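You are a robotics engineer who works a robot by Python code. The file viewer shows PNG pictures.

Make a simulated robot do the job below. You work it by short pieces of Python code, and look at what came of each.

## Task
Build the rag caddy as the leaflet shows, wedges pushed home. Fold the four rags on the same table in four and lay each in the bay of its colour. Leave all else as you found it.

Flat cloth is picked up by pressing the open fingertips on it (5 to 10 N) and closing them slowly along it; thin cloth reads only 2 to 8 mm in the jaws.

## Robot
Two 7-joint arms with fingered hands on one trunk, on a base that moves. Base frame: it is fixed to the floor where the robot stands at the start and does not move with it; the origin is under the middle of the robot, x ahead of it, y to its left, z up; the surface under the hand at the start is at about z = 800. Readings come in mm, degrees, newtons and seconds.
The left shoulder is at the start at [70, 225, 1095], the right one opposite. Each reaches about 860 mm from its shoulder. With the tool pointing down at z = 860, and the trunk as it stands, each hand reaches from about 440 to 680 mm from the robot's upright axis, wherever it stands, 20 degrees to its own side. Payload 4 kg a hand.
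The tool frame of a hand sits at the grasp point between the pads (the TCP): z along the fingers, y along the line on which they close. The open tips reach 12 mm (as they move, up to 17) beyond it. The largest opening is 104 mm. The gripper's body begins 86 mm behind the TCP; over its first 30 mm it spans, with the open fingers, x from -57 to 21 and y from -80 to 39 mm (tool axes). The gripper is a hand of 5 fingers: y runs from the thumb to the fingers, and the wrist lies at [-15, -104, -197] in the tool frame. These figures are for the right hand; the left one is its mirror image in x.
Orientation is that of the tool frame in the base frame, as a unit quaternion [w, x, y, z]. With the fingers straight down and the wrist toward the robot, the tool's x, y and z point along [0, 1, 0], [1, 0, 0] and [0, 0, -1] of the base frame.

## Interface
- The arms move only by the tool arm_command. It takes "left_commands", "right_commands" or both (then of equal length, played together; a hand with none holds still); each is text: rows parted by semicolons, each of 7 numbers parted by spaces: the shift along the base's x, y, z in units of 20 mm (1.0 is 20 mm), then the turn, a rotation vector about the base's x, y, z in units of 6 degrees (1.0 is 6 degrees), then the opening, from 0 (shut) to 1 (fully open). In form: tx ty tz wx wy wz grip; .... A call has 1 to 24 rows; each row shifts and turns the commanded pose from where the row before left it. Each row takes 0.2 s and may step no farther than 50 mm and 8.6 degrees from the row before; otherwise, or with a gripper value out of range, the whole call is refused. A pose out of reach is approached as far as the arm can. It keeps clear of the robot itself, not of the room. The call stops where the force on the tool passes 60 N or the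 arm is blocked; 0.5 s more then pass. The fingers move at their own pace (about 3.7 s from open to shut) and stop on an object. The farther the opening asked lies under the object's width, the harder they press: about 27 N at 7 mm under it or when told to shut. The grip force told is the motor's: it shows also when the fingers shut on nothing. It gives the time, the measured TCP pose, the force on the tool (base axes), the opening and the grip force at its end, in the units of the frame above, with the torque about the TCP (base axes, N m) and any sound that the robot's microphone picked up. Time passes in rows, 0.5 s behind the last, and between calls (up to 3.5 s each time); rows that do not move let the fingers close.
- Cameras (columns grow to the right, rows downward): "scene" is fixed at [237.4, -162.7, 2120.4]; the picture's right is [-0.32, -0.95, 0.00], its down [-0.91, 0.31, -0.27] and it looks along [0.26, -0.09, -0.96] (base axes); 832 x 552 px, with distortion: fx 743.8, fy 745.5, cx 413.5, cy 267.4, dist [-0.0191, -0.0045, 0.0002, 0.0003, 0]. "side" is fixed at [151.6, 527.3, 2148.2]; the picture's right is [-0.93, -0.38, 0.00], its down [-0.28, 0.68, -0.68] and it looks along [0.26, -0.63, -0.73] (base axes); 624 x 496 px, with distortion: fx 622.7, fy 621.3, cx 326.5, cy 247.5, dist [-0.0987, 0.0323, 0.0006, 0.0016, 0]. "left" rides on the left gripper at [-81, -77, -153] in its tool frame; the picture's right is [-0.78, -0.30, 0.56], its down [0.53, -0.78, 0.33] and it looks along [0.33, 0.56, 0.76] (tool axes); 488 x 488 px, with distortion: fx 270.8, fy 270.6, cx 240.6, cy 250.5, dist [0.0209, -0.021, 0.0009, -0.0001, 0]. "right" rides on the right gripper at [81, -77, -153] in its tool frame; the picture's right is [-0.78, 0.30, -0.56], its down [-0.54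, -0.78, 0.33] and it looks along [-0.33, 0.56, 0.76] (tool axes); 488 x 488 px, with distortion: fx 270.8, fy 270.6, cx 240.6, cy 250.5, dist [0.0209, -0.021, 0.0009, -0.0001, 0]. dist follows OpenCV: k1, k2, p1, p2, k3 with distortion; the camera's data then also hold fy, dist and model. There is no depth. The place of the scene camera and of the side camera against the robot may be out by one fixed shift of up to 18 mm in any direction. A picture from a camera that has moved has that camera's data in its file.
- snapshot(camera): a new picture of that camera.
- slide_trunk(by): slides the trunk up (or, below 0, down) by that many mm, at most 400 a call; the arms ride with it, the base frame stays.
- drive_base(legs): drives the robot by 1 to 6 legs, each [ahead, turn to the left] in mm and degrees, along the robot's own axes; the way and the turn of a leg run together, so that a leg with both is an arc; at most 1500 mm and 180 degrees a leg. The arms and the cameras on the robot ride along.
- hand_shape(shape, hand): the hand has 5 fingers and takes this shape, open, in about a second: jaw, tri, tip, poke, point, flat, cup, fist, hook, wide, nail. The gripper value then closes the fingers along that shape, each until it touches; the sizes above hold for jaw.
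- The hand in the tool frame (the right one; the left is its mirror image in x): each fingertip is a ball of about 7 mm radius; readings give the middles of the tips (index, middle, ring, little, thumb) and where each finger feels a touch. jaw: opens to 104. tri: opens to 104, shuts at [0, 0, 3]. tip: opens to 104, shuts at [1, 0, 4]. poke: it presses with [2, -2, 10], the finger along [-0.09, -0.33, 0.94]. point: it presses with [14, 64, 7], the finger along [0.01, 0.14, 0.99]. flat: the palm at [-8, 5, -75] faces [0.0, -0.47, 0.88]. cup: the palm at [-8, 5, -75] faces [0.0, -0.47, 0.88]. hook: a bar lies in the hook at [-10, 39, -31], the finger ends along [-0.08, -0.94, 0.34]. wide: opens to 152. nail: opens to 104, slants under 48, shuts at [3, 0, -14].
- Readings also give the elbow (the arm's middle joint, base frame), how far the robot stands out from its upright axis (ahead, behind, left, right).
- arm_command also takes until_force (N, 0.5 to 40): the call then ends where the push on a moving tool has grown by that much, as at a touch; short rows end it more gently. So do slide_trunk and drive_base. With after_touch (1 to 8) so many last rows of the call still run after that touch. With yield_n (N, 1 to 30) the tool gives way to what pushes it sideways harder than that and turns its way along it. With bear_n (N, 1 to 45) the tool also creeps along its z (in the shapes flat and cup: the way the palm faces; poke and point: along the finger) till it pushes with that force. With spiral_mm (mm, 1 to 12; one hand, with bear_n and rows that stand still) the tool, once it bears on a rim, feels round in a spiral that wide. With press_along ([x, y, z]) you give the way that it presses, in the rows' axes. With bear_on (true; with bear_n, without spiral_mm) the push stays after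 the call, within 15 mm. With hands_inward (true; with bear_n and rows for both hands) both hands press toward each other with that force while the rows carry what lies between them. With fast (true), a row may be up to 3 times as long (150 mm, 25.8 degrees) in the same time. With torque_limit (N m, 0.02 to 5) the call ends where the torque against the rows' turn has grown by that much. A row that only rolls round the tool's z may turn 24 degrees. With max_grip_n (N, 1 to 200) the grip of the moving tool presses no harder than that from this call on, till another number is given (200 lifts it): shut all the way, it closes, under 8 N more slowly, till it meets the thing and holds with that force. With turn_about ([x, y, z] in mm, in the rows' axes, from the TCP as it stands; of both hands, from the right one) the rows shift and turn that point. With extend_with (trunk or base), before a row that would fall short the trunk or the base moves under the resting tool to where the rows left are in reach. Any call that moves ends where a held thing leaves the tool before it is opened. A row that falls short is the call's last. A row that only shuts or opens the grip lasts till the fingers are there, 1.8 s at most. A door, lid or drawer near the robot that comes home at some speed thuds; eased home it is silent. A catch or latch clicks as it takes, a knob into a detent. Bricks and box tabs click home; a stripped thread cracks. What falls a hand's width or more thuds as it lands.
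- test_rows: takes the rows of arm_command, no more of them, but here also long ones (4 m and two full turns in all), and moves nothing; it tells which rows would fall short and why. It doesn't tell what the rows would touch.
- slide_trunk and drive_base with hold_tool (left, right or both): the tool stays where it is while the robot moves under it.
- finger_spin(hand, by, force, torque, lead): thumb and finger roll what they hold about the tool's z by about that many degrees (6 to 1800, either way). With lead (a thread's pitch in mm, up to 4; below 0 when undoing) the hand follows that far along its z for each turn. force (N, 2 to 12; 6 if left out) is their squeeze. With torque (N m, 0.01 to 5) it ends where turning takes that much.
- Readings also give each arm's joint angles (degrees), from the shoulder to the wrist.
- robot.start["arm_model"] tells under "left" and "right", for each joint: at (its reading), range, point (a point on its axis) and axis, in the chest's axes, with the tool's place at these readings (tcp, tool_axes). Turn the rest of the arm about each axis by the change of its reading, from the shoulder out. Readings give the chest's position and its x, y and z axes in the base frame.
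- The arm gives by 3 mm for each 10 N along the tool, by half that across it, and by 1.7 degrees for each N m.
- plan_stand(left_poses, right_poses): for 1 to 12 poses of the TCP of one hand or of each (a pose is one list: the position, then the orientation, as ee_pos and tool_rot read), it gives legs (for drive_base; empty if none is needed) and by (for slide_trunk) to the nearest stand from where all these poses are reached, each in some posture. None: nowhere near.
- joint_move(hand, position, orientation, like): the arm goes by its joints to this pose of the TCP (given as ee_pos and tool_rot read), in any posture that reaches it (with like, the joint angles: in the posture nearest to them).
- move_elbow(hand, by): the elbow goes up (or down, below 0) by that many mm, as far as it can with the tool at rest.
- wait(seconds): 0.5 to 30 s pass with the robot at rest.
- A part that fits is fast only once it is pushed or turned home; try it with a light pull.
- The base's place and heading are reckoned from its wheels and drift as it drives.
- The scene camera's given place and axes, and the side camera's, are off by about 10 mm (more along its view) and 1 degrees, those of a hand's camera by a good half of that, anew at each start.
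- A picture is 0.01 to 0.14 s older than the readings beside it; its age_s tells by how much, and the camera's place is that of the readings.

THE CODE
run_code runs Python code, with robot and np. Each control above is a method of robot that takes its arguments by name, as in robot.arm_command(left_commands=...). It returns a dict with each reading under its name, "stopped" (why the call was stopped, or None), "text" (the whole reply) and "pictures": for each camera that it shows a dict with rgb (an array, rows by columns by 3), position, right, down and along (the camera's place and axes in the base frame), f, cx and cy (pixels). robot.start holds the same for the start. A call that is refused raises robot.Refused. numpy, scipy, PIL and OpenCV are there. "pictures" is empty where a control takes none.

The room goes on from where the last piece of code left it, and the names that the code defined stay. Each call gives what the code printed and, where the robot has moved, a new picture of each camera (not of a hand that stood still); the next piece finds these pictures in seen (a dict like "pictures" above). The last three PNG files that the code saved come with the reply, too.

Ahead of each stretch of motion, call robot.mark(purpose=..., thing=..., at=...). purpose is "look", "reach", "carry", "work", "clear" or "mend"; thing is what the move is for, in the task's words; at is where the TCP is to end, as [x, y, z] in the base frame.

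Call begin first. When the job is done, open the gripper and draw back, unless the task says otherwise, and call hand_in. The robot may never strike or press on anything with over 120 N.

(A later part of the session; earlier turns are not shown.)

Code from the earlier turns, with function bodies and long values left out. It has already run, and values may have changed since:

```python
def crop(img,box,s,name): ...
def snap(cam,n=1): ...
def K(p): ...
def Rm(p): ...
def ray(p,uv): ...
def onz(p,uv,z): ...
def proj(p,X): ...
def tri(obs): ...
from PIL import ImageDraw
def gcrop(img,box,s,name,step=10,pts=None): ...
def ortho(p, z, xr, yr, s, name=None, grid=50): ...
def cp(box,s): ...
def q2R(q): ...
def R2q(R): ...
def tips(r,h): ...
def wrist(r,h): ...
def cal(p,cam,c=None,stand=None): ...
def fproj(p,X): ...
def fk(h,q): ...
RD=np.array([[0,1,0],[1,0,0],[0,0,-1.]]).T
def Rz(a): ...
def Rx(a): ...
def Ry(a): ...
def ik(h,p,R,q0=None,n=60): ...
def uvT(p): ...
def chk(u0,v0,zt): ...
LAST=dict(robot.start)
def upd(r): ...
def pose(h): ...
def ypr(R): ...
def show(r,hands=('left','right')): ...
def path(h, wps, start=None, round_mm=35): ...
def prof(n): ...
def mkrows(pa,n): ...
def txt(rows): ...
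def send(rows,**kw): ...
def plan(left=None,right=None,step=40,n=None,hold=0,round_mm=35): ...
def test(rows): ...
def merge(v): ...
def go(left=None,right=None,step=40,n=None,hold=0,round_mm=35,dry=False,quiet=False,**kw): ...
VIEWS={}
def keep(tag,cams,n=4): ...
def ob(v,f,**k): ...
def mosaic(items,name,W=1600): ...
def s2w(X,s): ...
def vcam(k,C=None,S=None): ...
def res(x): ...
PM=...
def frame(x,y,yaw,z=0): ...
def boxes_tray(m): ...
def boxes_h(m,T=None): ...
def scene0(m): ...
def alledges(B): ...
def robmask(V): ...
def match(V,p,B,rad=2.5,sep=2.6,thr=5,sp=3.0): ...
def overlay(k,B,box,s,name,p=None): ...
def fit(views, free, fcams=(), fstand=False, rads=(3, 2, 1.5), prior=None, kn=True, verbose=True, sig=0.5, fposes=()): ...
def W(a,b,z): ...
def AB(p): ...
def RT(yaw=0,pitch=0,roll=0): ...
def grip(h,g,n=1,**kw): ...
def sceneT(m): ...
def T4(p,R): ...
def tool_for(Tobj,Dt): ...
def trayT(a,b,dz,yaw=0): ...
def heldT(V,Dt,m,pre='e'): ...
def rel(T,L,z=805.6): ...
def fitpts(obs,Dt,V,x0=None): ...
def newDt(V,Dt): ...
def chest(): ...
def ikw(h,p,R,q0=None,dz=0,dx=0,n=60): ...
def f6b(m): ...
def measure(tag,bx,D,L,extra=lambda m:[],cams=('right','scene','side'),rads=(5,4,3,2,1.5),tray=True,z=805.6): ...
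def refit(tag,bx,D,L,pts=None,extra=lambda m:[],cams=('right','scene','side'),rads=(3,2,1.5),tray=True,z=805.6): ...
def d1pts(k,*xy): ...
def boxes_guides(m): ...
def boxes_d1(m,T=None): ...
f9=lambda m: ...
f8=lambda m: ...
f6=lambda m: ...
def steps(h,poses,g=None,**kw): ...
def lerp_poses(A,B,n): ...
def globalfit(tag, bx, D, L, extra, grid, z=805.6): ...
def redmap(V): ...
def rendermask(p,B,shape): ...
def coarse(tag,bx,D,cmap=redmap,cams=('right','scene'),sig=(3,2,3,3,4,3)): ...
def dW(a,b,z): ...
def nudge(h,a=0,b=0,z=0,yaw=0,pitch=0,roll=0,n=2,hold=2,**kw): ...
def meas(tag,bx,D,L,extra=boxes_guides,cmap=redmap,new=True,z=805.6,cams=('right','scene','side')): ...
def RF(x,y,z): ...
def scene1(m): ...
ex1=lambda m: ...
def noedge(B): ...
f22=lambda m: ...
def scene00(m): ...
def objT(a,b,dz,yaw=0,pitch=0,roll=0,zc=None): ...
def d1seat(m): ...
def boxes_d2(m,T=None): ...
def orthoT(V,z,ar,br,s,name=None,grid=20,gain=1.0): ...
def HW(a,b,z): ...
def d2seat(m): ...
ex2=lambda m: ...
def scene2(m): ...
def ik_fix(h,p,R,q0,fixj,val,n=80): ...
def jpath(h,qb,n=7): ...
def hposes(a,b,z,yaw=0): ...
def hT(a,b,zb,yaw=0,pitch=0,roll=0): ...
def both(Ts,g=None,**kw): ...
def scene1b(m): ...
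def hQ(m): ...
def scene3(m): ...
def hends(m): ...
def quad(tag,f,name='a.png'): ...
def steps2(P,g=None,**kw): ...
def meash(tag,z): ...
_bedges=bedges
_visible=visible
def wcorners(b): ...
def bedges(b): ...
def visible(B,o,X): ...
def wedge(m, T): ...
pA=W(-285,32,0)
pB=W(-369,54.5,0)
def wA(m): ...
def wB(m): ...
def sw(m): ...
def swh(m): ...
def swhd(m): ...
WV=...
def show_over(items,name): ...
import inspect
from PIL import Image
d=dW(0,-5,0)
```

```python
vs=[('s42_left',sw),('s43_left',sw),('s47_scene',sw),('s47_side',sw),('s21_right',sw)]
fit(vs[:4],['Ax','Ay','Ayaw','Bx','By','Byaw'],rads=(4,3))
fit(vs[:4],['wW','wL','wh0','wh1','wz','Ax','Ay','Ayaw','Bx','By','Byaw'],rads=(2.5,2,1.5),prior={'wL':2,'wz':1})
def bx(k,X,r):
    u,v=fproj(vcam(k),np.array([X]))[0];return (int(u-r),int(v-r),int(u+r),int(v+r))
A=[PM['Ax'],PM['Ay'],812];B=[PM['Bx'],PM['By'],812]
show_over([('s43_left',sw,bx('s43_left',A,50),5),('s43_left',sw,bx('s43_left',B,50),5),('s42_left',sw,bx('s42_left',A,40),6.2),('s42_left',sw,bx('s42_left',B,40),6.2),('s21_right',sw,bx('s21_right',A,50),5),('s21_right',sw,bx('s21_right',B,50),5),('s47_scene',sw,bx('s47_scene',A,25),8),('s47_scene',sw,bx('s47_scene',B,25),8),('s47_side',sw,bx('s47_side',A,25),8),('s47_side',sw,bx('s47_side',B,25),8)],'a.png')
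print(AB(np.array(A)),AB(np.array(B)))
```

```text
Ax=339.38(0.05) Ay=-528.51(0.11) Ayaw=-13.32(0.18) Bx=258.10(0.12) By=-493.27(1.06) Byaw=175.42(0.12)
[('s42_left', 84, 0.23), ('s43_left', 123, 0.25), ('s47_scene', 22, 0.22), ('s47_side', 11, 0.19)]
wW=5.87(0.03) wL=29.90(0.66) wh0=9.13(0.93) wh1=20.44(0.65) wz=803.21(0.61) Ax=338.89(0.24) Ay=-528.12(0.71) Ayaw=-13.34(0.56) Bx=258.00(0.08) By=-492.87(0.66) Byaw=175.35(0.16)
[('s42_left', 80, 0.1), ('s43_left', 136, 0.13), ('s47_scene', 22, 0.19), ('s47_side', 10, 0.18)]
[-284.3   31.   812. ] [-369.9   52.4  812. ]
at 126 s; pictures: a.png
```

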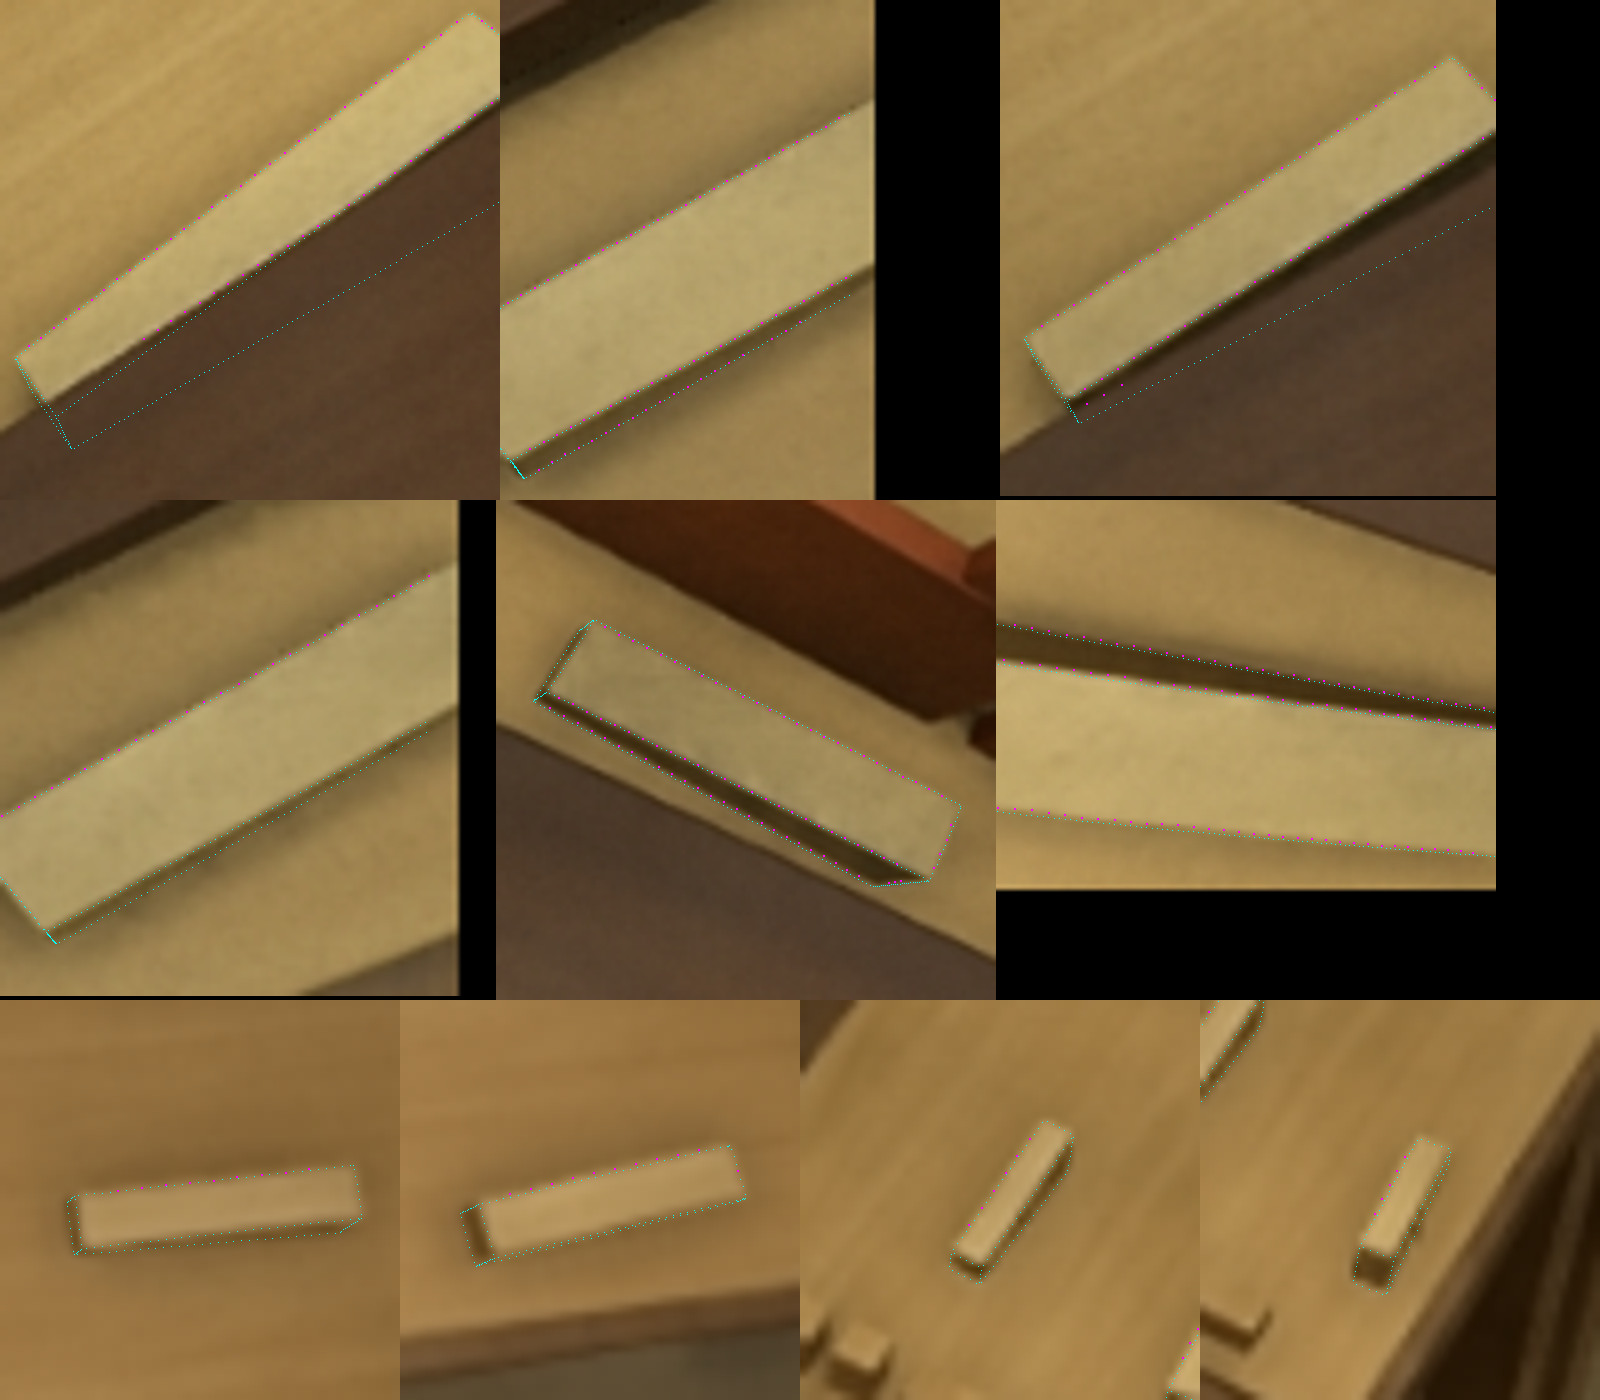

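```python
PM.update(oa=7.0,oz0=972.0,oz1=988.0,oc=0.0)
def holes(m):
    T=frame(m['tx'],m['ty'],m['tyaw']);B=[]
    for s in (1,-1):
        y=s*(m['pb']-m['pt']-0.05)
        B.append((T,[m['oc']-m['oa'],m['oc']+m['oa']],[y,y],[m['oz0'],m['oz1']],'hole'))
    return B
def th(m): return boxes_tray(m)+holes(m)
L=[]
for k in VIEWS:
    V=VIEWS[k]
    if V['cam'] in('left','right') and int(''.join(c for c in k.split('_')[0] if c.isdigit()))>=22:
        p=vcam(k)
        for s in (1,-1):
            X=W(0,s*186,980);dep=(X-p['position'])@p['along'];uv=fproj(p,X[None])[0]
            if dep>50 and 10<uv[0]<478 and 10<uv[1]<478: 
                L.append((k,s));print(k,s,np.round(uv),round(np.linalg.norm(X-p['position'])),AB(p['position']))
```

```text
s22_right -1 [325. 126.] 294 [  84.8   70.9 1094.2]
s23_right -1 [326. 133.] 308 [  75.9  100.2 1064.4]
s24_right -1 [338. 132.] 304 [  69.5   96.1 1068.2]
s25_right -1 [337. 128.] 301 [  72.4   93.5 1066.2]
s26_right -1 [345. 118.] 299 [  71.1   94.6 1055.8]
s27_right -1 [348. 117.] 297 [  76.6   92.4 1051.4]
s28_right -1 [345. 118.] 298 [  74.6   92.2 1055. ]
s29_right -1 [339. 111.] 294 [  78.6   87.6 1054.9]
s30_right -1 [338. 112.] 297 [  58.3   93.4 1061.2]
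s31_right -1 [334. 113.] 297 [  61.7   93.2 1059.2]
s32_right -1 [347. 111.] 296 [  75.2   92.9 1045.3]
s33_right -1 [341. 109.] 296 [  69.    94.  1048.1]
s34_right -1 [347. 113.] 297 [  80.9   93.1 1040.6]
s35_right -1 [358. 108.] 296 [  83.6   93.3 1031.1]
s36_right -1 [359. 111.] 298 [  89.1   94.3 1028.7]
s37_right -1 [360. 110.] 297 [  89.    93.1 1030.5]
s38_right -1 [364. 108.] 298 [  89.8   94.  1027.8]
s39_right -1 [370. 103.] 296 [  89.4   93.2 1021.8]
s40_right -1 [390.  88.] 294 [  90.4   92.6 1005. ]
s41_right -1 [325. 133.] 303 [  84.5   91.9 1065.4]
s42_right -1 [379.  50.] 421 [-398.6  -72.6 1052.6]
s42_left 1 [102.  68.] 416 [-395.5   79.7 1054.6]
s44_right -1 [246. 330.] 230 [ -73.4  -73.5 1166.9]
s44_left 1 [241. 334.] 230 [ -70.6   78.3 1170.1]
s45_right -1 [261. 327.] 215 [ -74.   -73.3 1147.1]
s45_left 1 [227. 331.] 214 [ -71.4   78.4 1150.6]
s46_right -1 [288. 322.] 194 [ -75.8  -71.8 1117.6]
s46_left 1 [203. 325.] 191 [ -72.5   78.9 1121. ]
s47_left 1 [203. 325.] 191 [ -72.5   78.9 1121. ]
s47_right -1 [288. 322.] 194 [ -75.8  -71.8 1117.6]
at 126 s; pictures: none, as the robot has not moved
```

```python
ks=['s22_right','s24_right','s36_right','s40_right','s41_right','s42_right']
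fit([(k,th) for k in ks[:5]],['oa','oz0','oz1','oc'],rads=(3,2,1.5))
X=W(0,-186,980)
show_over([(k,th,bx(k,X,32),8) for k in ks],'a.png')
mosaic([(VIEWS[k]['rgb'],bx(k,X,32),8) for k in ks],'b.png')
```

```text
oa=6.81(0.09) oz0=972.04(0.15) oz1=988.64(0.18) oc=0.29(0.09)
[('s22_right', 561, 0.2), ('s24_right', 546, 0.22), ('s36_right', 583, 0.26), ('s40_right', 676, 0.27), ('s41_right', 592, 0.21)]
at 126 s; pictures: a.png, b.png
```

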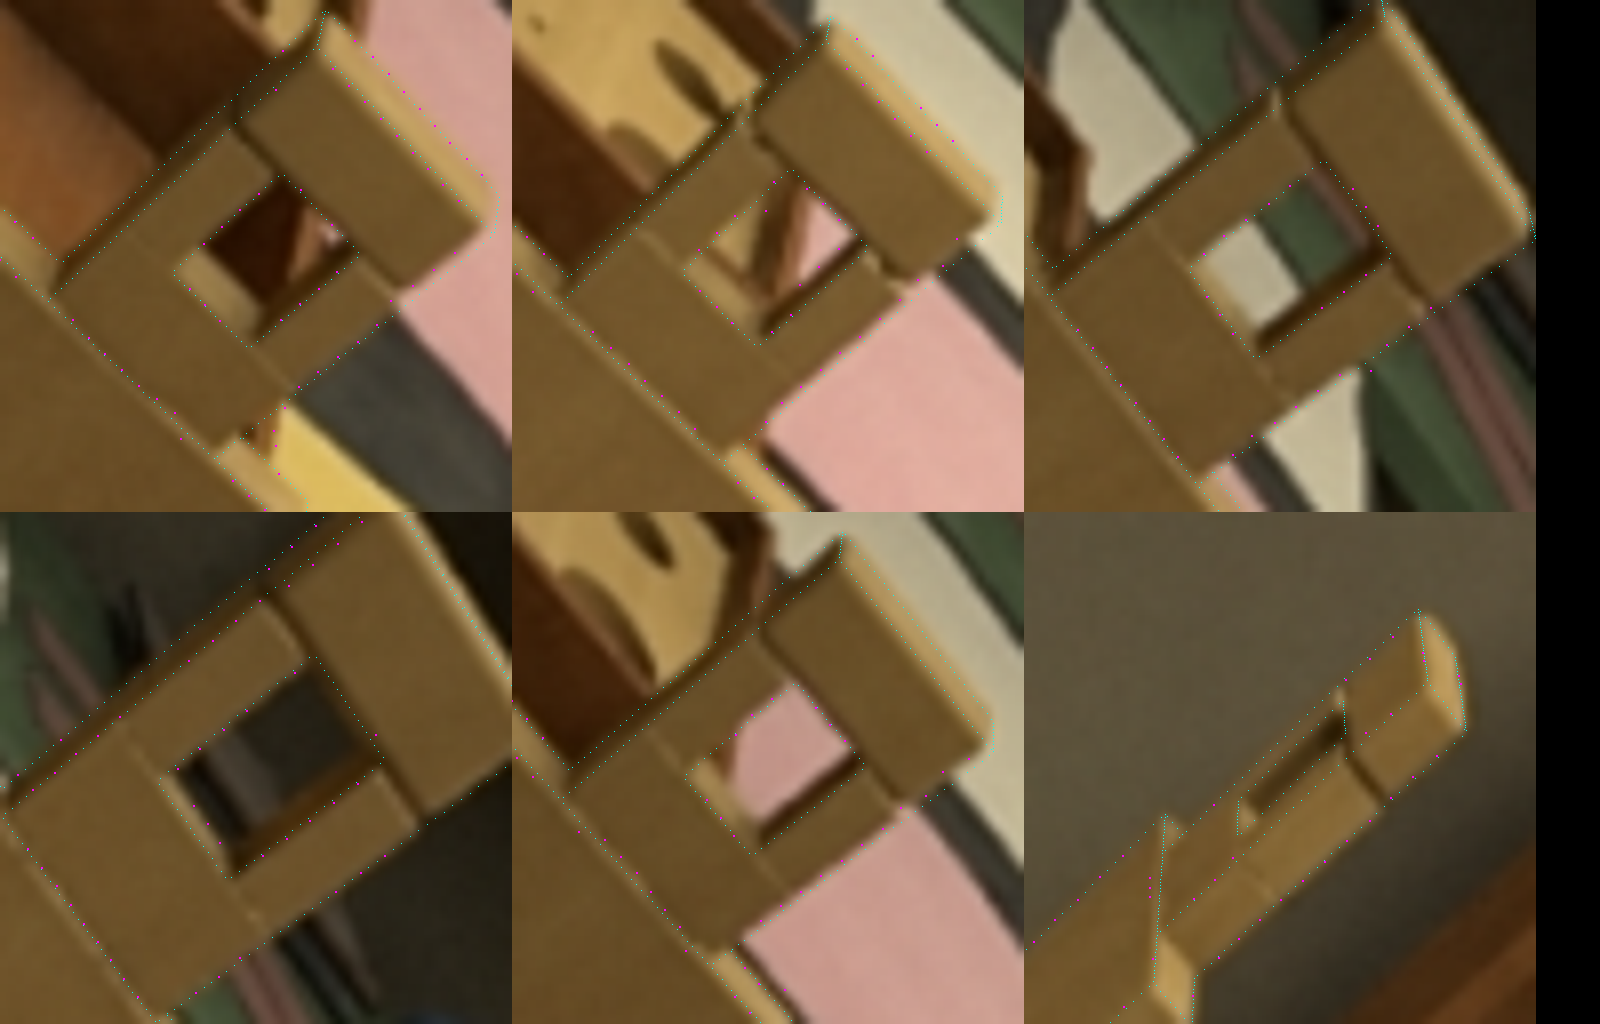

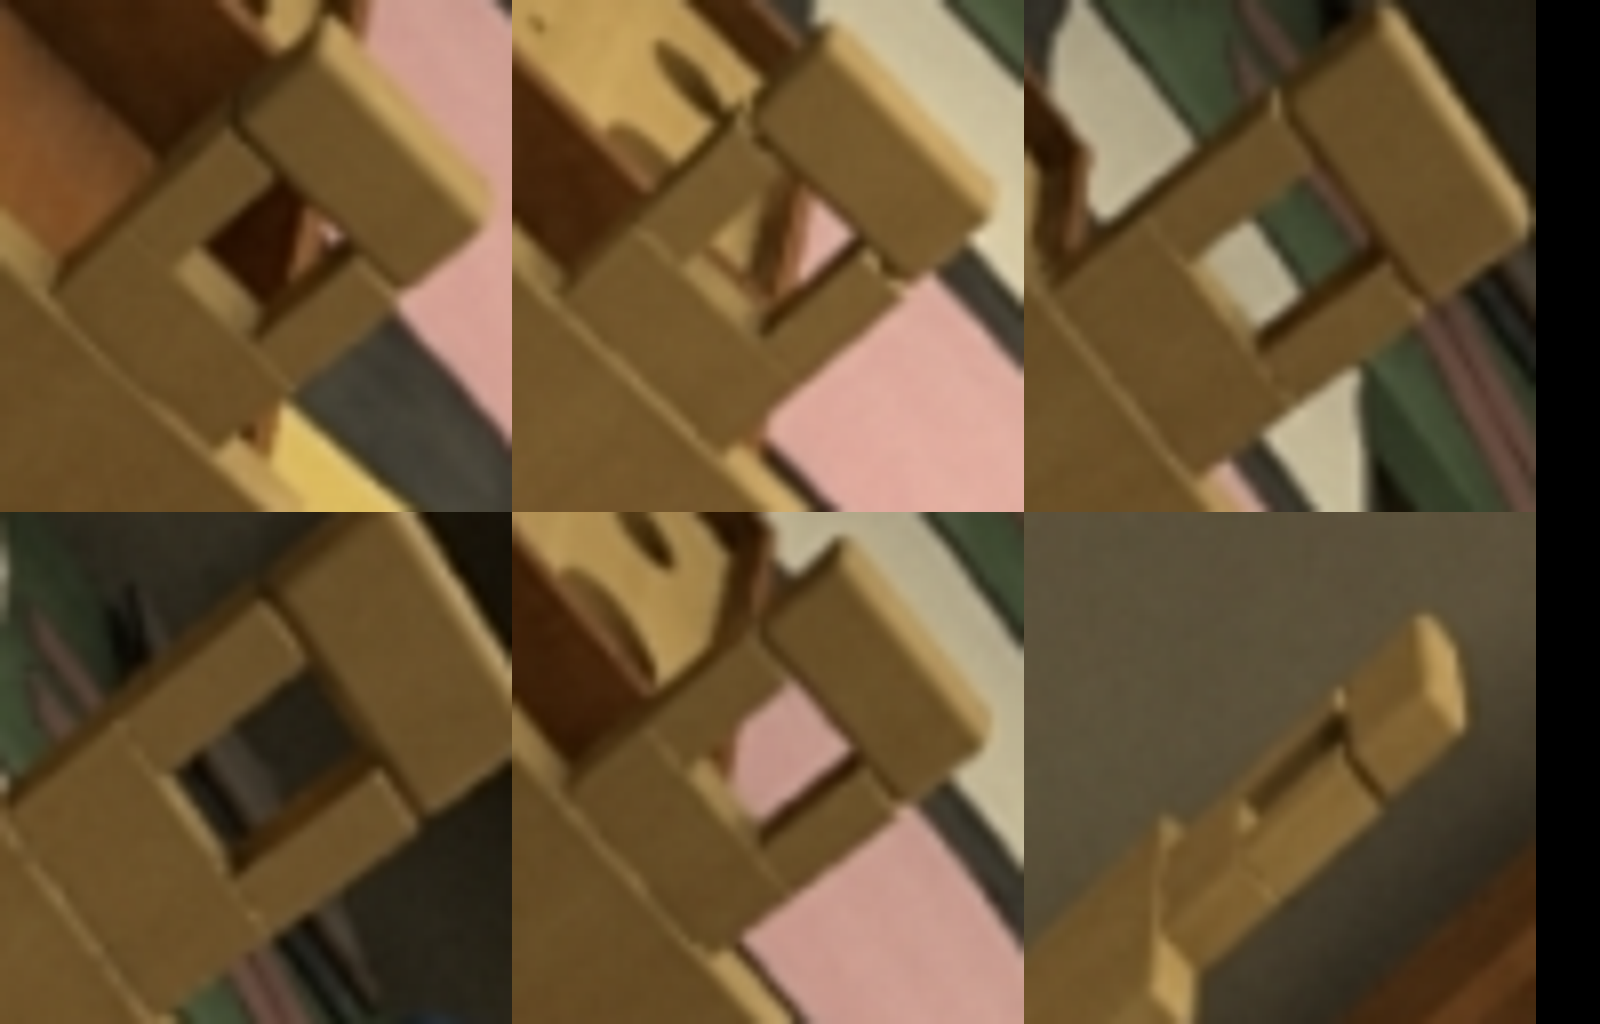

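```python
V=VIEWS['s22_right'];p=vcam('s22_right');rd=V['read']
print([k for k in rd])
pt=np.array(rd['right_ee_pos']) if 'right_ee_pos' in rd else None
print(rd['right_fingertips'],rd.get('right_opening'))
```

```text
['stopped', 'text', 'time', 'left_ee_pos', 'left_tool_rot', 'left_force', 'left_moment', 'left_width', 'left_finger_force', 'left_shape', 'left_fingertips', 'left_joint angles', 'left_elbow', 'right_ee_pos', 'right_tool_rot', 'right_force', 'right_moment', 'right_width', 'right_finger_force', 'right_shape', 'right_fingertips', 'right_joint angles', 'right_elbow', 'trunk travel left (down, up)', 'robot x, y, heading', 'stands out', 'chest position', 'chest axes', 'pictures', 'arm_model', "left joints allow a turn about the tool's z of", "right joints allow a turn about the tool's z of", 'right_touch', 'stopped in row 4 (right hand)', 'left_mean force', 'right_mean force']
[[7.5, 7.7, 5.5], [-8.8, 7.3, 3.9], [-24.6, -3.3, -64.5], [-36.4, -5.0, -70.9], [0.2, -6.8, 2.2]] None
at 126 s; pictures: none, as the robot has not moved
```

```python
pt=np.array(rd['right_ee_pos']);Rt=q2R(rd['right_tool_rot'])
def drawlines(img,p,E,box,s,col=(0,255,255),im=None):
    if im is None: im=Image.fromarray(img).crop(box).resize((int((box[2]-box[0])*s),int((box[3]-box[1])*s)),Image.BICUBIC)
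    d=ImageDraw.Draw(im)
    for e in E:
        uv=fproj(p,np.array([e[0]*(1-t)+e[1]*t for t in np.linspace(0,1,6)]))
        d.line([((u-box[0]+.5)*s,(v-box[1]+.5)*s) for u,v in uv],fill=col)
    return im
ims=[]
for g in (14,25):
    T=T4(pt,Rt@RD.T@Rz(180))@T4([0,30-g,-11],np.eye(3))
    E=alledges(wedge(PM,T))
    Eh=bedges((T,[-6.8,6.8],[32,32],[-2,14.6],'hole'))
    im=drawlines(V['rgb'],p,E,(170,230,370,430),4);im=drawlines(None,p,Eh,(170,230,370,430),4,(255,0,255),im);ims.append(np.array(im))
Image.fromarray(np.hstack(ims)).save('a.png')
```

```text
at 126 s; pictures: a.png
```

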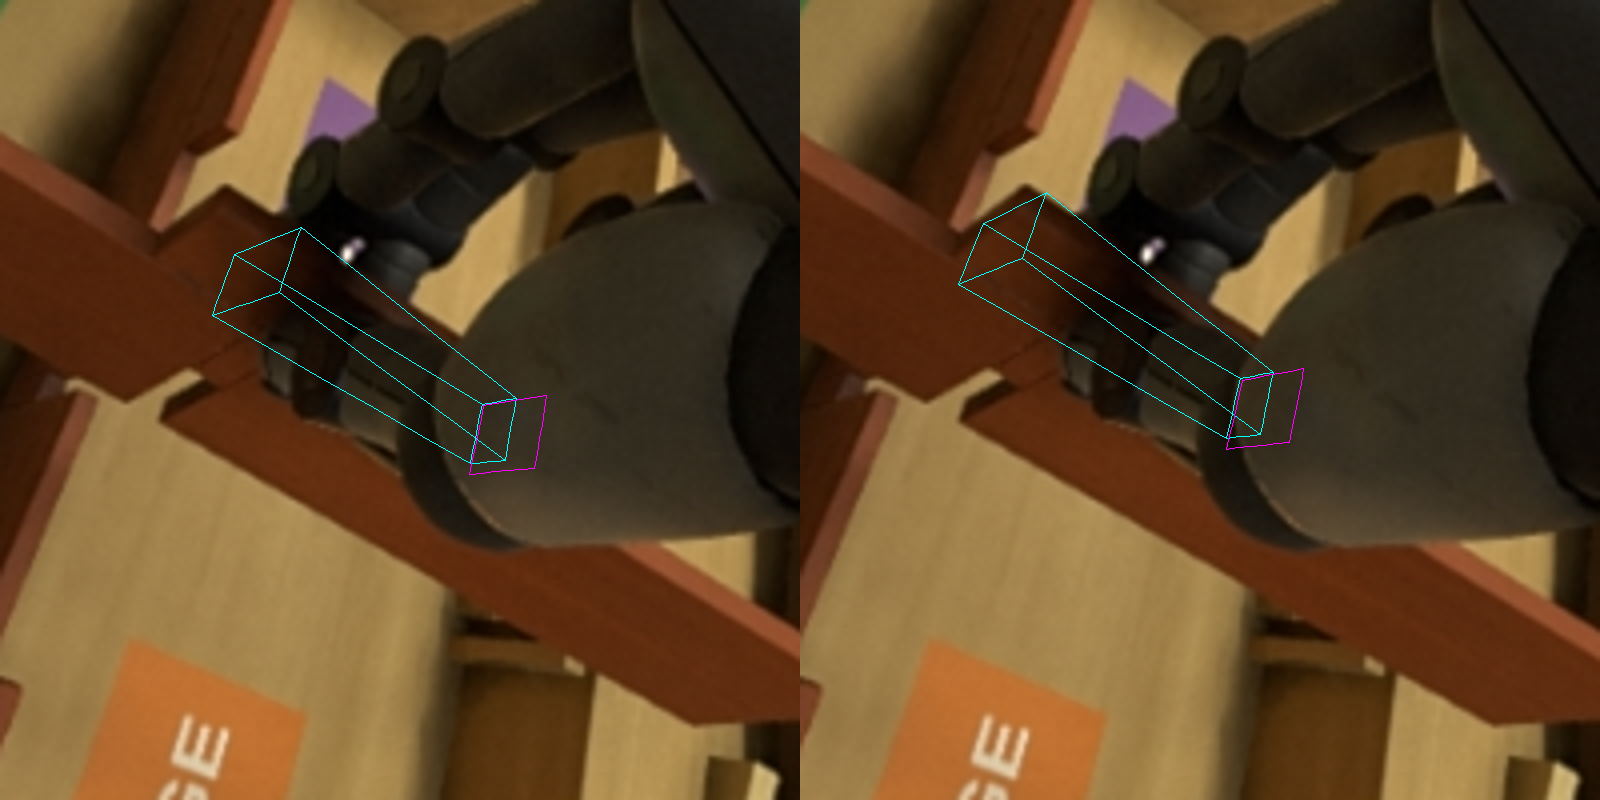

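```python
print(LAST['left_fingertips'],LAST['right_fingertips'],LAST['left_width'])
def wgrasp(n,g=22,z=817.5):
    T=frame(PM[n+'x'],PM[n+'y'],PM[n+'yaw'],PM['wz']);p=T[:3,:3]@[0,g-30,0]+T[:3,3];p[2]=z
    yaw=PM[n+'yaw']-PM['tyaw']-(180 if n=='B' else 0)
    return p,RT(yaw)
pA,RA=wgrasp('A');pB,RB=wgrasp('B')
print(pA,AB(pA),pB,AB(pB))
for h,p,R in (('left',pA,RA),('right',pB,RB),('left',W(0,142,989),RT()),('right',W(0,-142,989),RT()),('right',W(0,-175,989),RT())):
    q,e,a,mg,el=ikw(h,p,R);print(h,np.round(q),round(e,1),round(a,1),round(mg),AB(el))
go(left=[(W(0,160,1002),RT(),.58),(W(-150,110,965),RT(-2),.4),(pA+[0,0,55],RA,.28),(pA,RA,.28)],dry=True)
go(right=[(W(0,-160,1002),RT(),.58),(W(-170,-90,985),RT(2),.4),(pB+[0,0,65],RB,.28),(pB,RB,.28)],dry=True)
```

```text
[[-8.9, 28.3, 4.2], [9.0, 28.2, 3.7], [24.4, -3.8, -65.5], [37.2, -6.1, -71.3], [-0.6, -28.8, 3.2]] [[8.3, 29.0, 4.5], [-8.8, 28.2, 3.9], [-24.8, -3.3, -64.8], [-37.0, -6.0, -69.9], [0.0, -29.5, 3.7]] 40.3
[ 337.  -535.9  817.5] [-284.8   23.   817.5] [ 258.6 -484.9  817.5] [-370.6   60.3  817.5]
left [ 58. -22. -93.  73.  22. -92.  93.] 0.0 0.0 1 [-363.4  354.4 1025.2]
right [-13.  53. -26. 144.  11. -74.  48.] 4.7 0.6 0 [-673.9 -197.7  976.7]
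left [ 89. -13. -85.  40.  54. -72.  60.] 0.0 0.0 10 [-298.2  399.7 1176.6]
right [ 64.  38. -33.  61.  49. -75.   2.] 0.0 0.0 40 [-397.2 -150.6 1082.5]
right [ 65.  39. -31.  56.  50. -74.  -4.] 0.0 0.0 41 [-397.1 -153.4 1088.7]
13 rows: left hand would fall short: row 11, 12, 13 (row 11: the arm would meet the robot's body; short by 19.0 mm and 0.0 degrees; no clear posture reaches the last pose from here; it does with the tool turned by [-13.0, -8.0, 0.0] degrees about the base axes; with extend_with the robot looks for a place from which the rows are in reach)
left fingertips at the last pose, as now bent (base frame): [[361.0, -550.0, 810.0], [366.0, -533.0, 809.0], [339.0, -510.0, 880.0], [339.0, -498.0, 885.0], [308.0, -529.0, 811.0]]
15 rows: right hand would fall short: row 11, 12, 13 (row 11: joint 4 at its end (1 is at the shoulder); short by 9.0 mm and 0.0 degrees; another posture of the arm reaches the last pose; with extend_with the robot looks for a place from which the rows are in reach)
right fingertips at the last pose, as now bent (base frame): [[289.0, -478.0, 809.0], [287.0, -496.0, 808.0], [254.0, -510.0, 878.0], [251.0, -521.0, 883.0], [230.0, -482.0, 810.0]]
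at 126 s; pictures: scene, side
```

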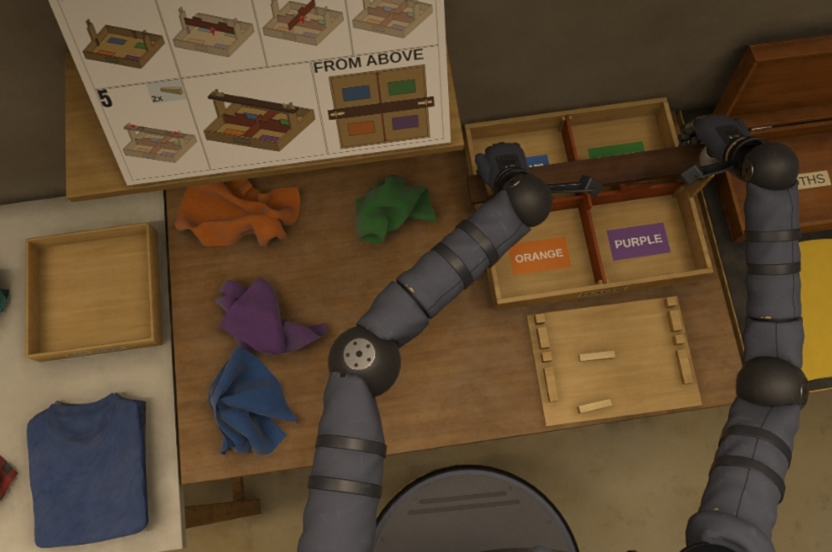

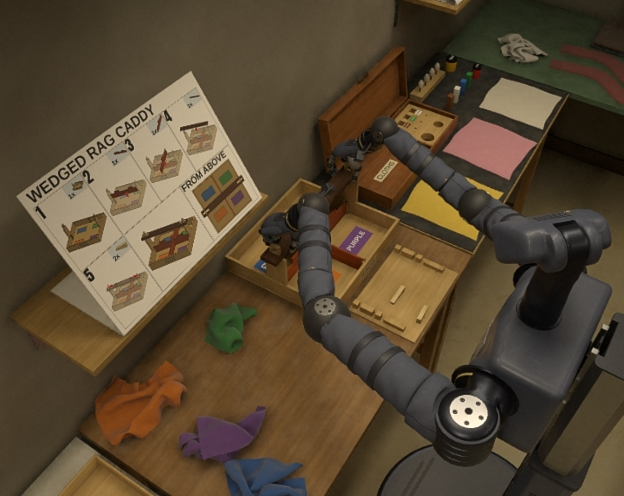

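```python
print(LAST['trunk travel left (down, up)'],LAST['chest position'])
import io,contextlib
def tst(**kw):
    rows=plan(kw.get('left'),kw.get('right'));t=test(rows);return '\n'.join(l[:330] for l in t.split('\n') if 'fingertips at' not in l)
for dz in (0,40):
  D=np.array([0,0,dz])
  for roll,pitch in ((-10,0),(-15,0),(-20,0),(-25,0),(-12,-6),(0,-10),(0,10)):
    R=RT(PM['Ayaw']-PM['tyaw'],pitch,roll)
    print('A',dz,roll,pitch,tst(left=[(W(0,160,1002)-D*0,RT(),.58),(W(-150,110,965)-D,RT(-2,pitch/2,roll/2),.4),(pA+[0,0,55]-D,R,.28),(pA-D,R,.28)]))
for dz in (0,20,40,60):
  D=np.array([0,0,dz])
  for roll,pitch in ((0,0),(10,0),(20,0),(0,8)):
    R=RT(PM['Byaw']-180-PM['tyaw'],pitch,roll)
    print('B',dz,roll,pitch,tst(right=[(W(0,-160,1002),RT(),.58),(W(-200,-50,950)-D,RT(2,pitch/2,roll/2),.4),(pB+[0,0,45]-D,R,.28),(pB-D,R,.28)]))
```

```text
[-678.0, 262.0] [-21.0, -209.6, 1182.8]
A 0 -10 0 every row is in reach
A 0 -15 0 every row is in reach
A 0 -20 0 every row is in reach
A 0 -25 0 every row is in reach
A 0 -12 -6 every row is in reach
A 0 0 -10 left hand would fall short: row 11, 12, 13 (row 11: the arm would meet the robot's body; short by 29.0 mm and 1.0 degrees; no clear posture reaches the last pose from here; it does with the base -100.0 mm ahead and 0.0 to the left and the trunk moved by -150.0; it does with the tool turned by [-14.0, 3.0, -3.0] degrees about the
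A 0 0 10 left hand would fall short: row 11, 12, 13 (row 11: the arm would meet the robot's body; short by 11.0 mm and 0.0 degrees; no clear posture reaches the last pose from here; it does with the tool turned by [-13.0, -8.0, 2.0] degrees about the base axes; with extend_with the robot looks for a place from which the rows are in reach
A 40 -10 0 every row is in reach
A 40 -15 0 every row is in reach
A 40 -20 0 every row is in reach
A 40 -25 0 every row is in reach
A 40 -12 -6 every row is in reach
A 40 0 -10 left hand would fall short: row 11, 12, 13 (row 11: the arm would meet the robot's body; short by 34.0 mm and 1.0 degrees; no clear posture reaches the last pose from here; it does with the tool turned by [-14.0, 3.0, -3.0] degrees about the base axes; with extend_with the robot looks for a place from which the rows are in reach
A 40 0 10 left hand would fall short: row 11, 12, 13 (row 11: the arm would meet the robot's body; short by 21.0 mm and 1.0 degrees; no clear posture reaches the last pose from here; it does with the tool turned by [-13.0, -8.0, 2.0] degrees about the base axes; with extend_with the robot looks for a place from which the rows are in reach
B 0 0 0 right hand would fall short: row 12, 13 (row 12: joint 4 at its end (1 is at the shoulder); short by 20.0 mm and 0.0 degrees; the last pose is in reach with the trunk moved by 50.0 mm; with extend_with the robot looks for a place from which the rows are in reach)
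B 0 10 0 right hand would fall short: row 13 (row 13: joint 4 at its end (1 is at the shoulder); short by 36.0 mm and 1.0 degrees; another posture of the arm reaches the last pose; with extend_with the robot looks for a place from which the rows are in reach)
B 0 20 0 every row is in reach
B 0 0 8 right hand would fall short: row 13 (row 13: joint 4 at its end (1 is at the shoulder); short by 24.0 mm and 0.0 degrees; another posture of the arm reaches the last pose; with extend_with the robot looks for a place from which the rows are in reach)
B 20 0 0 right hand would fall short: row 13 (row 13: joint 4 at its end (1 is at the shoulder); short by 38.0 mm and 0.0 degrees; another posture of the arm reaches the last pose; with extend_with the robot looks for a place from which the rows are in reach)
B 20 10 0 right hand would fall short: row 13 (row 13: joint 4 at its end (1 is at the shoulder); short by 7.0 mm and 0.0 degrees; another posture of the arm reaches the last pose; with extend_with the robot looks for a place from which the rows are in reach)
B 20 20 0 every row is in reach
B 20 0 8 every row is in reach
B 40 0 0 every row is in reach
B 40 10 0 every row is in reach
B 40 20 0 every row is in reach
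B 40 0 8 every row is in reach
B 60 0 0 every row is in reach
B 60 10 0 every row is in reach
B 60 20 0 every row is in reach
B 60 0 8 every row is in reach
at 126 s; pictures: scene, side
```

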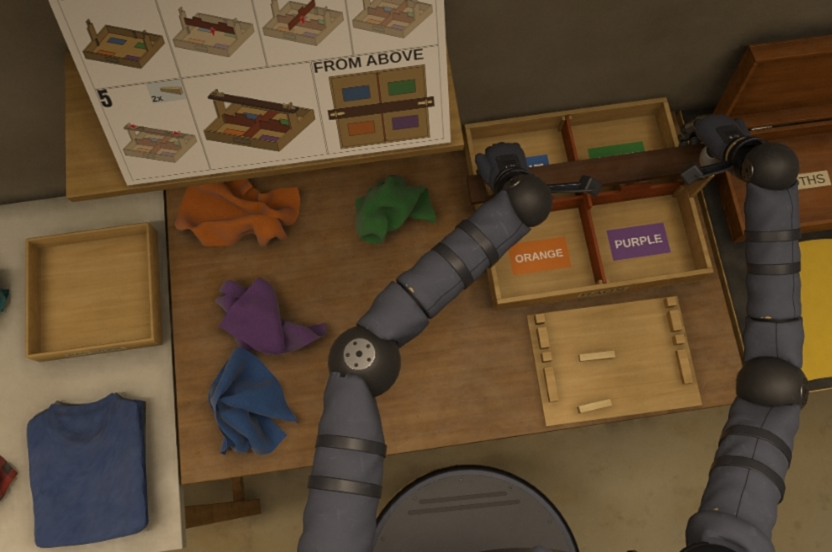

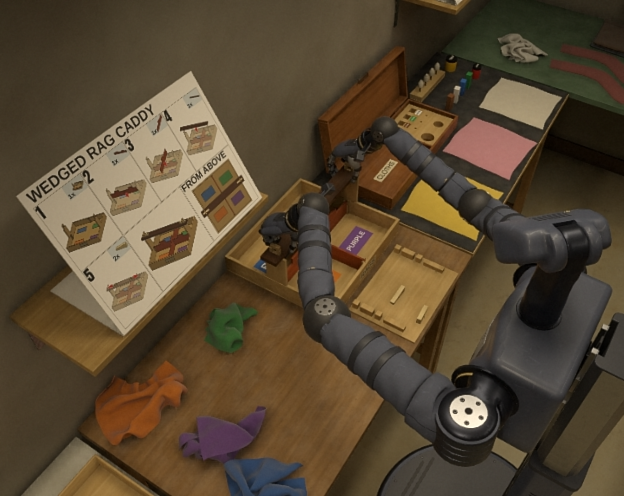

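```python
RA=RT(PM['Ayaw']-PM['tyaw'],0,-11)
for dz in (50,70):
  D=np.array([0,0,dz])
  print('A',dz,tst(left=[(W(-150,110,975)-D,RT(-2,0,-6),.4),(pA+[0,0,55]-D,RA,.28),(pA-D,RA,.28),(pA+[0,0,70]-D,RA,.28),(W(-90,125,1005)-D,RT(0,0,-11)),(W(0,140,1005)-D,RT(0,0,-11)),(W(0,140,989)-D,RT(0,0,-11)),(W(0,165,989)-D,RT(0,0,-11))]))
  for via in ((-200,-50,950),(-230,-100,960),(-150,0,960)):
    print('B',dz,via,tst(right=[(W(*via)-D,RT(2),.4),(pB+[0,0,45]-D,RB,.28),(pB-D,RB,.28),(pB+[0,0,45]-D,RB),(W(-200,-20,950)-D,RT(2)),(W(-80,-110,1005)-D,RT()),(W(0,-140,1005)-D,RT()),(W(0,-140,989)-D,RT()),(W(0,-175,989)-D,RT())]))
```

```text
A 50 every row is in reach
B 50 (-200, -50, 950) every row is in reach
B 50 (-230, -100, 960) every row is in reach
B 50 (-150, 0, 960) every row is in reach
A 70 every row is in reach
B 70 (-200, -50, 950) every row is in reach
B 70 (-230, -100, 960) every row is in reach
B 70 (-150, 0, 960) every row is in reach
at 126 s; pictures: scene, side
```

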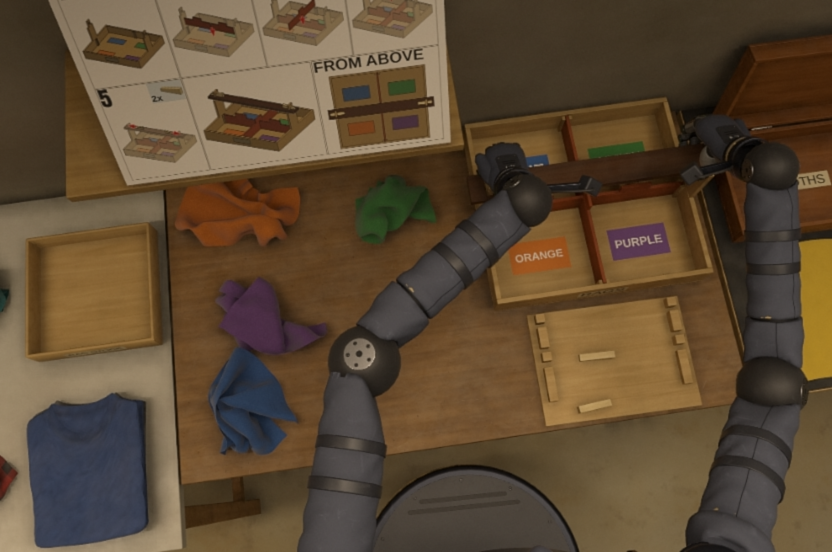

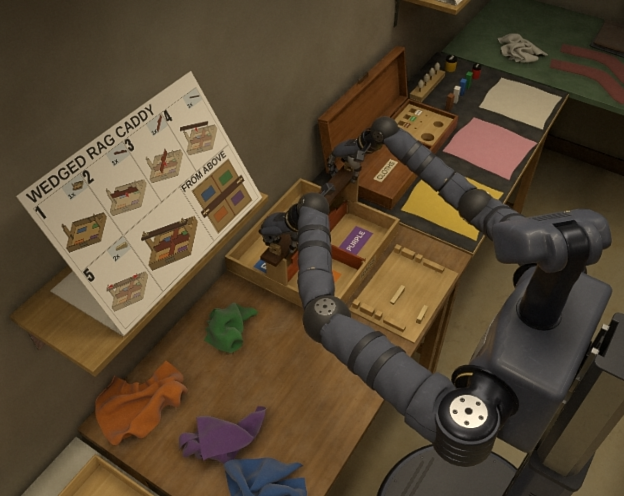

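```python
robot.mark(purpose='clear',thing='handle',at=[641,-447,1033])
r=send({h:[[0,0,1.5/20,0,0,0,.58]] for h in('left','right')});show(r)
print(r['left_fingertips'],r['right_fingertips'])
if min(r['left_width'],r['right_width'])>51:
    r=upd(robot.slide_trunk(by=60));show(r);print(r['chest position'])
```

```text
t 126.5 stopped: None
  left [640.7, -447.0, 971.4] ypr [-9.5 -0.1  0.2] F [3.1, -1.1, 6.5] M [0.25, 0.28, -0.08] w 45.4 gf 0.2 q [ 86.  -8. -86.  46.  52. -72.  62.] el [398.0, -140.0, 1164.0]
  right [587.3, -763.0, 972.0] ypr [-9.4 -0.5 -0.7] F [-1.3, -1.1, 4.5] M [-0.11, -0.22, 0.16] w 45.7 gf 0.0 q [ 60.  36. -24.  60.  43. -75.  -4.] el [200.0, -679.0, 1063.0]
  > left_touch: [-, -, [28.8, 10.8, -33.3], -, -]
  > right_touch: [-, -, [-29.1, 8.7, -35.1], -, -]
  > left joints allow a turn about the tool's z of: [70.0, -20.0]
  > right joints allow a turn about the tool's z of: [90.0, -40.0]
[[-9.7, 30.0, 3.7], [8.6, 29.6, 3.6], [25.2, -4.4, -65.5], [37.2, -6.1, -71.3], [-0.6, -31.8, 3.6]] [[9.5, 30.9, 4.3], [-8.8, 30.7, 3.5], [-24.8, -3.3, -64.8], [-37.0, -6.0, -69.9], [0.0, -30.2, 2.8]]
at 127 s; pictures: scene, right, left, side
```

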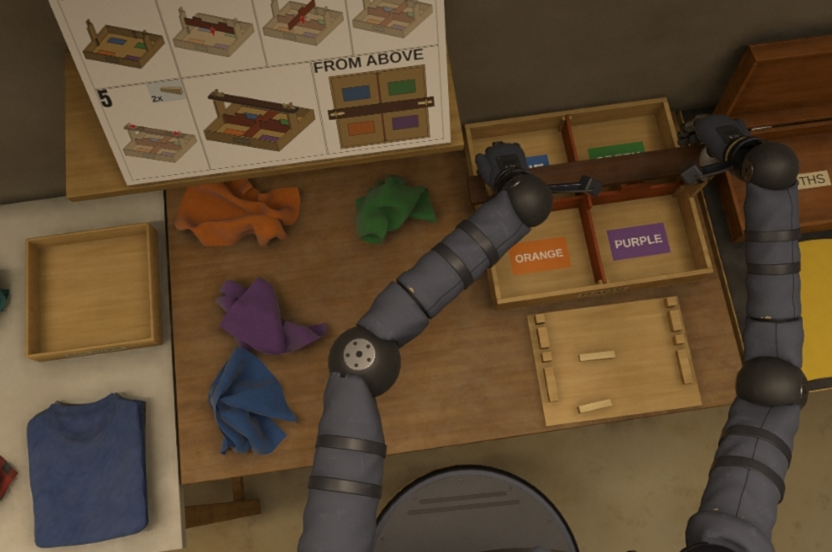

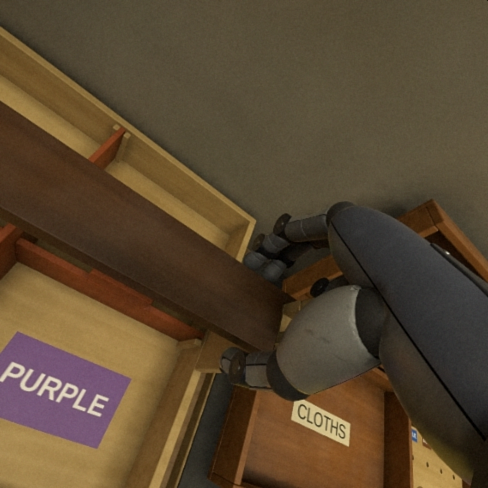

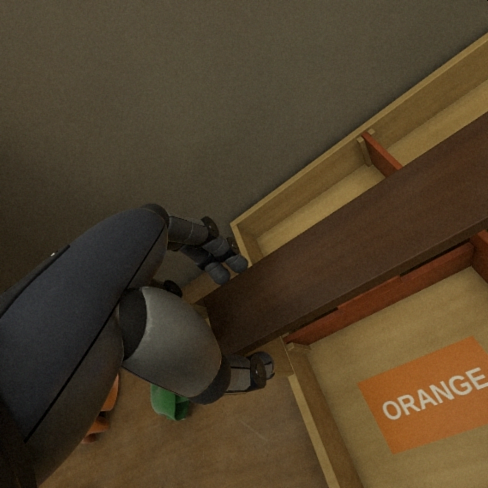

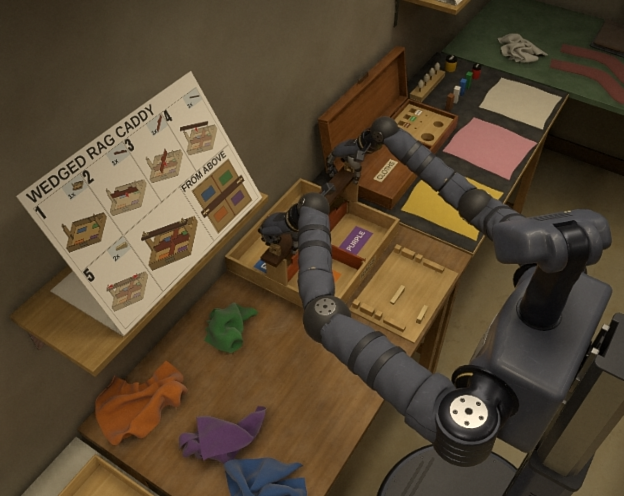

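```python
r=upd(robot.slide_trunk(by=60));show(r);print(r['chest position'])
keep('s48',['left','right'],3)
if not r['stopped'] and min(r['left_width'],r['right_width'])>51:
    robot.mark(purpose='reach',thing='wedge',at=list(np.round(pA)))
    r=go(left=[(W(-140,110,990),RT(-2,0,-6),.3),(pA+[0,0,80],RA,.3),(pA+[0,0,28],RA,.3)])
    print(r['left_fingertips'])
    keep('s49',['left'],4)
    A=[PM['Ax'],PM['Ay'],812]
    show_over([('s49_left',sw,(120,200,380,460),4)],'a.png')
```

```text
t 128.1 stopped: None
  left [640.2, -446.9, 1027.7] ypr [-9.3  0.1 -0.1] F [0.1, -2.1, -1.8] M [0.14, -0.01, 0.11] w 63.0 gf 0.1 q [ 86.  -8. -86.  46.  52. -72.  62.] el [398.0, -138.0, 1223.0]
  right [587.1, -762.2, 1028.5] ypr [-9.5 -0.1 -0.4] F [-0.4, -0.8, -0.1] M [0.11, 0.01, 0.06] w 61.6 gf 0.0 q [ 60.  36. -24.  60.  44. -75.  -4.] el [199.0, -678.0, 1122.0]
[-20.3, -210.1, 1243.0]
t 130.9 stopped: None
  left [337.1, -535.7, 846.2] ypr [-13.6   0.1 -11. ] F [-0.4, 0.1, 0.7] M [0.02, 0.17, 0.21] w 29.2 gf 0.1 q [ 53. -14. -93.  78.  16. -82.  99.] el [319.0, -158.0, 1053.0]
  > left joints allow a turn about the tool's z of: [80.0, 0.0]
[[-8.4, 23.2, 4.5], [9.1, 23.2, 4.2], [24.8, -7.6, -55.1], [36.4, -7.5, -62.4], [0.1, -23.8, 3.9]]
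at 131 s; pictures: scene, right, left, side, a.png
```

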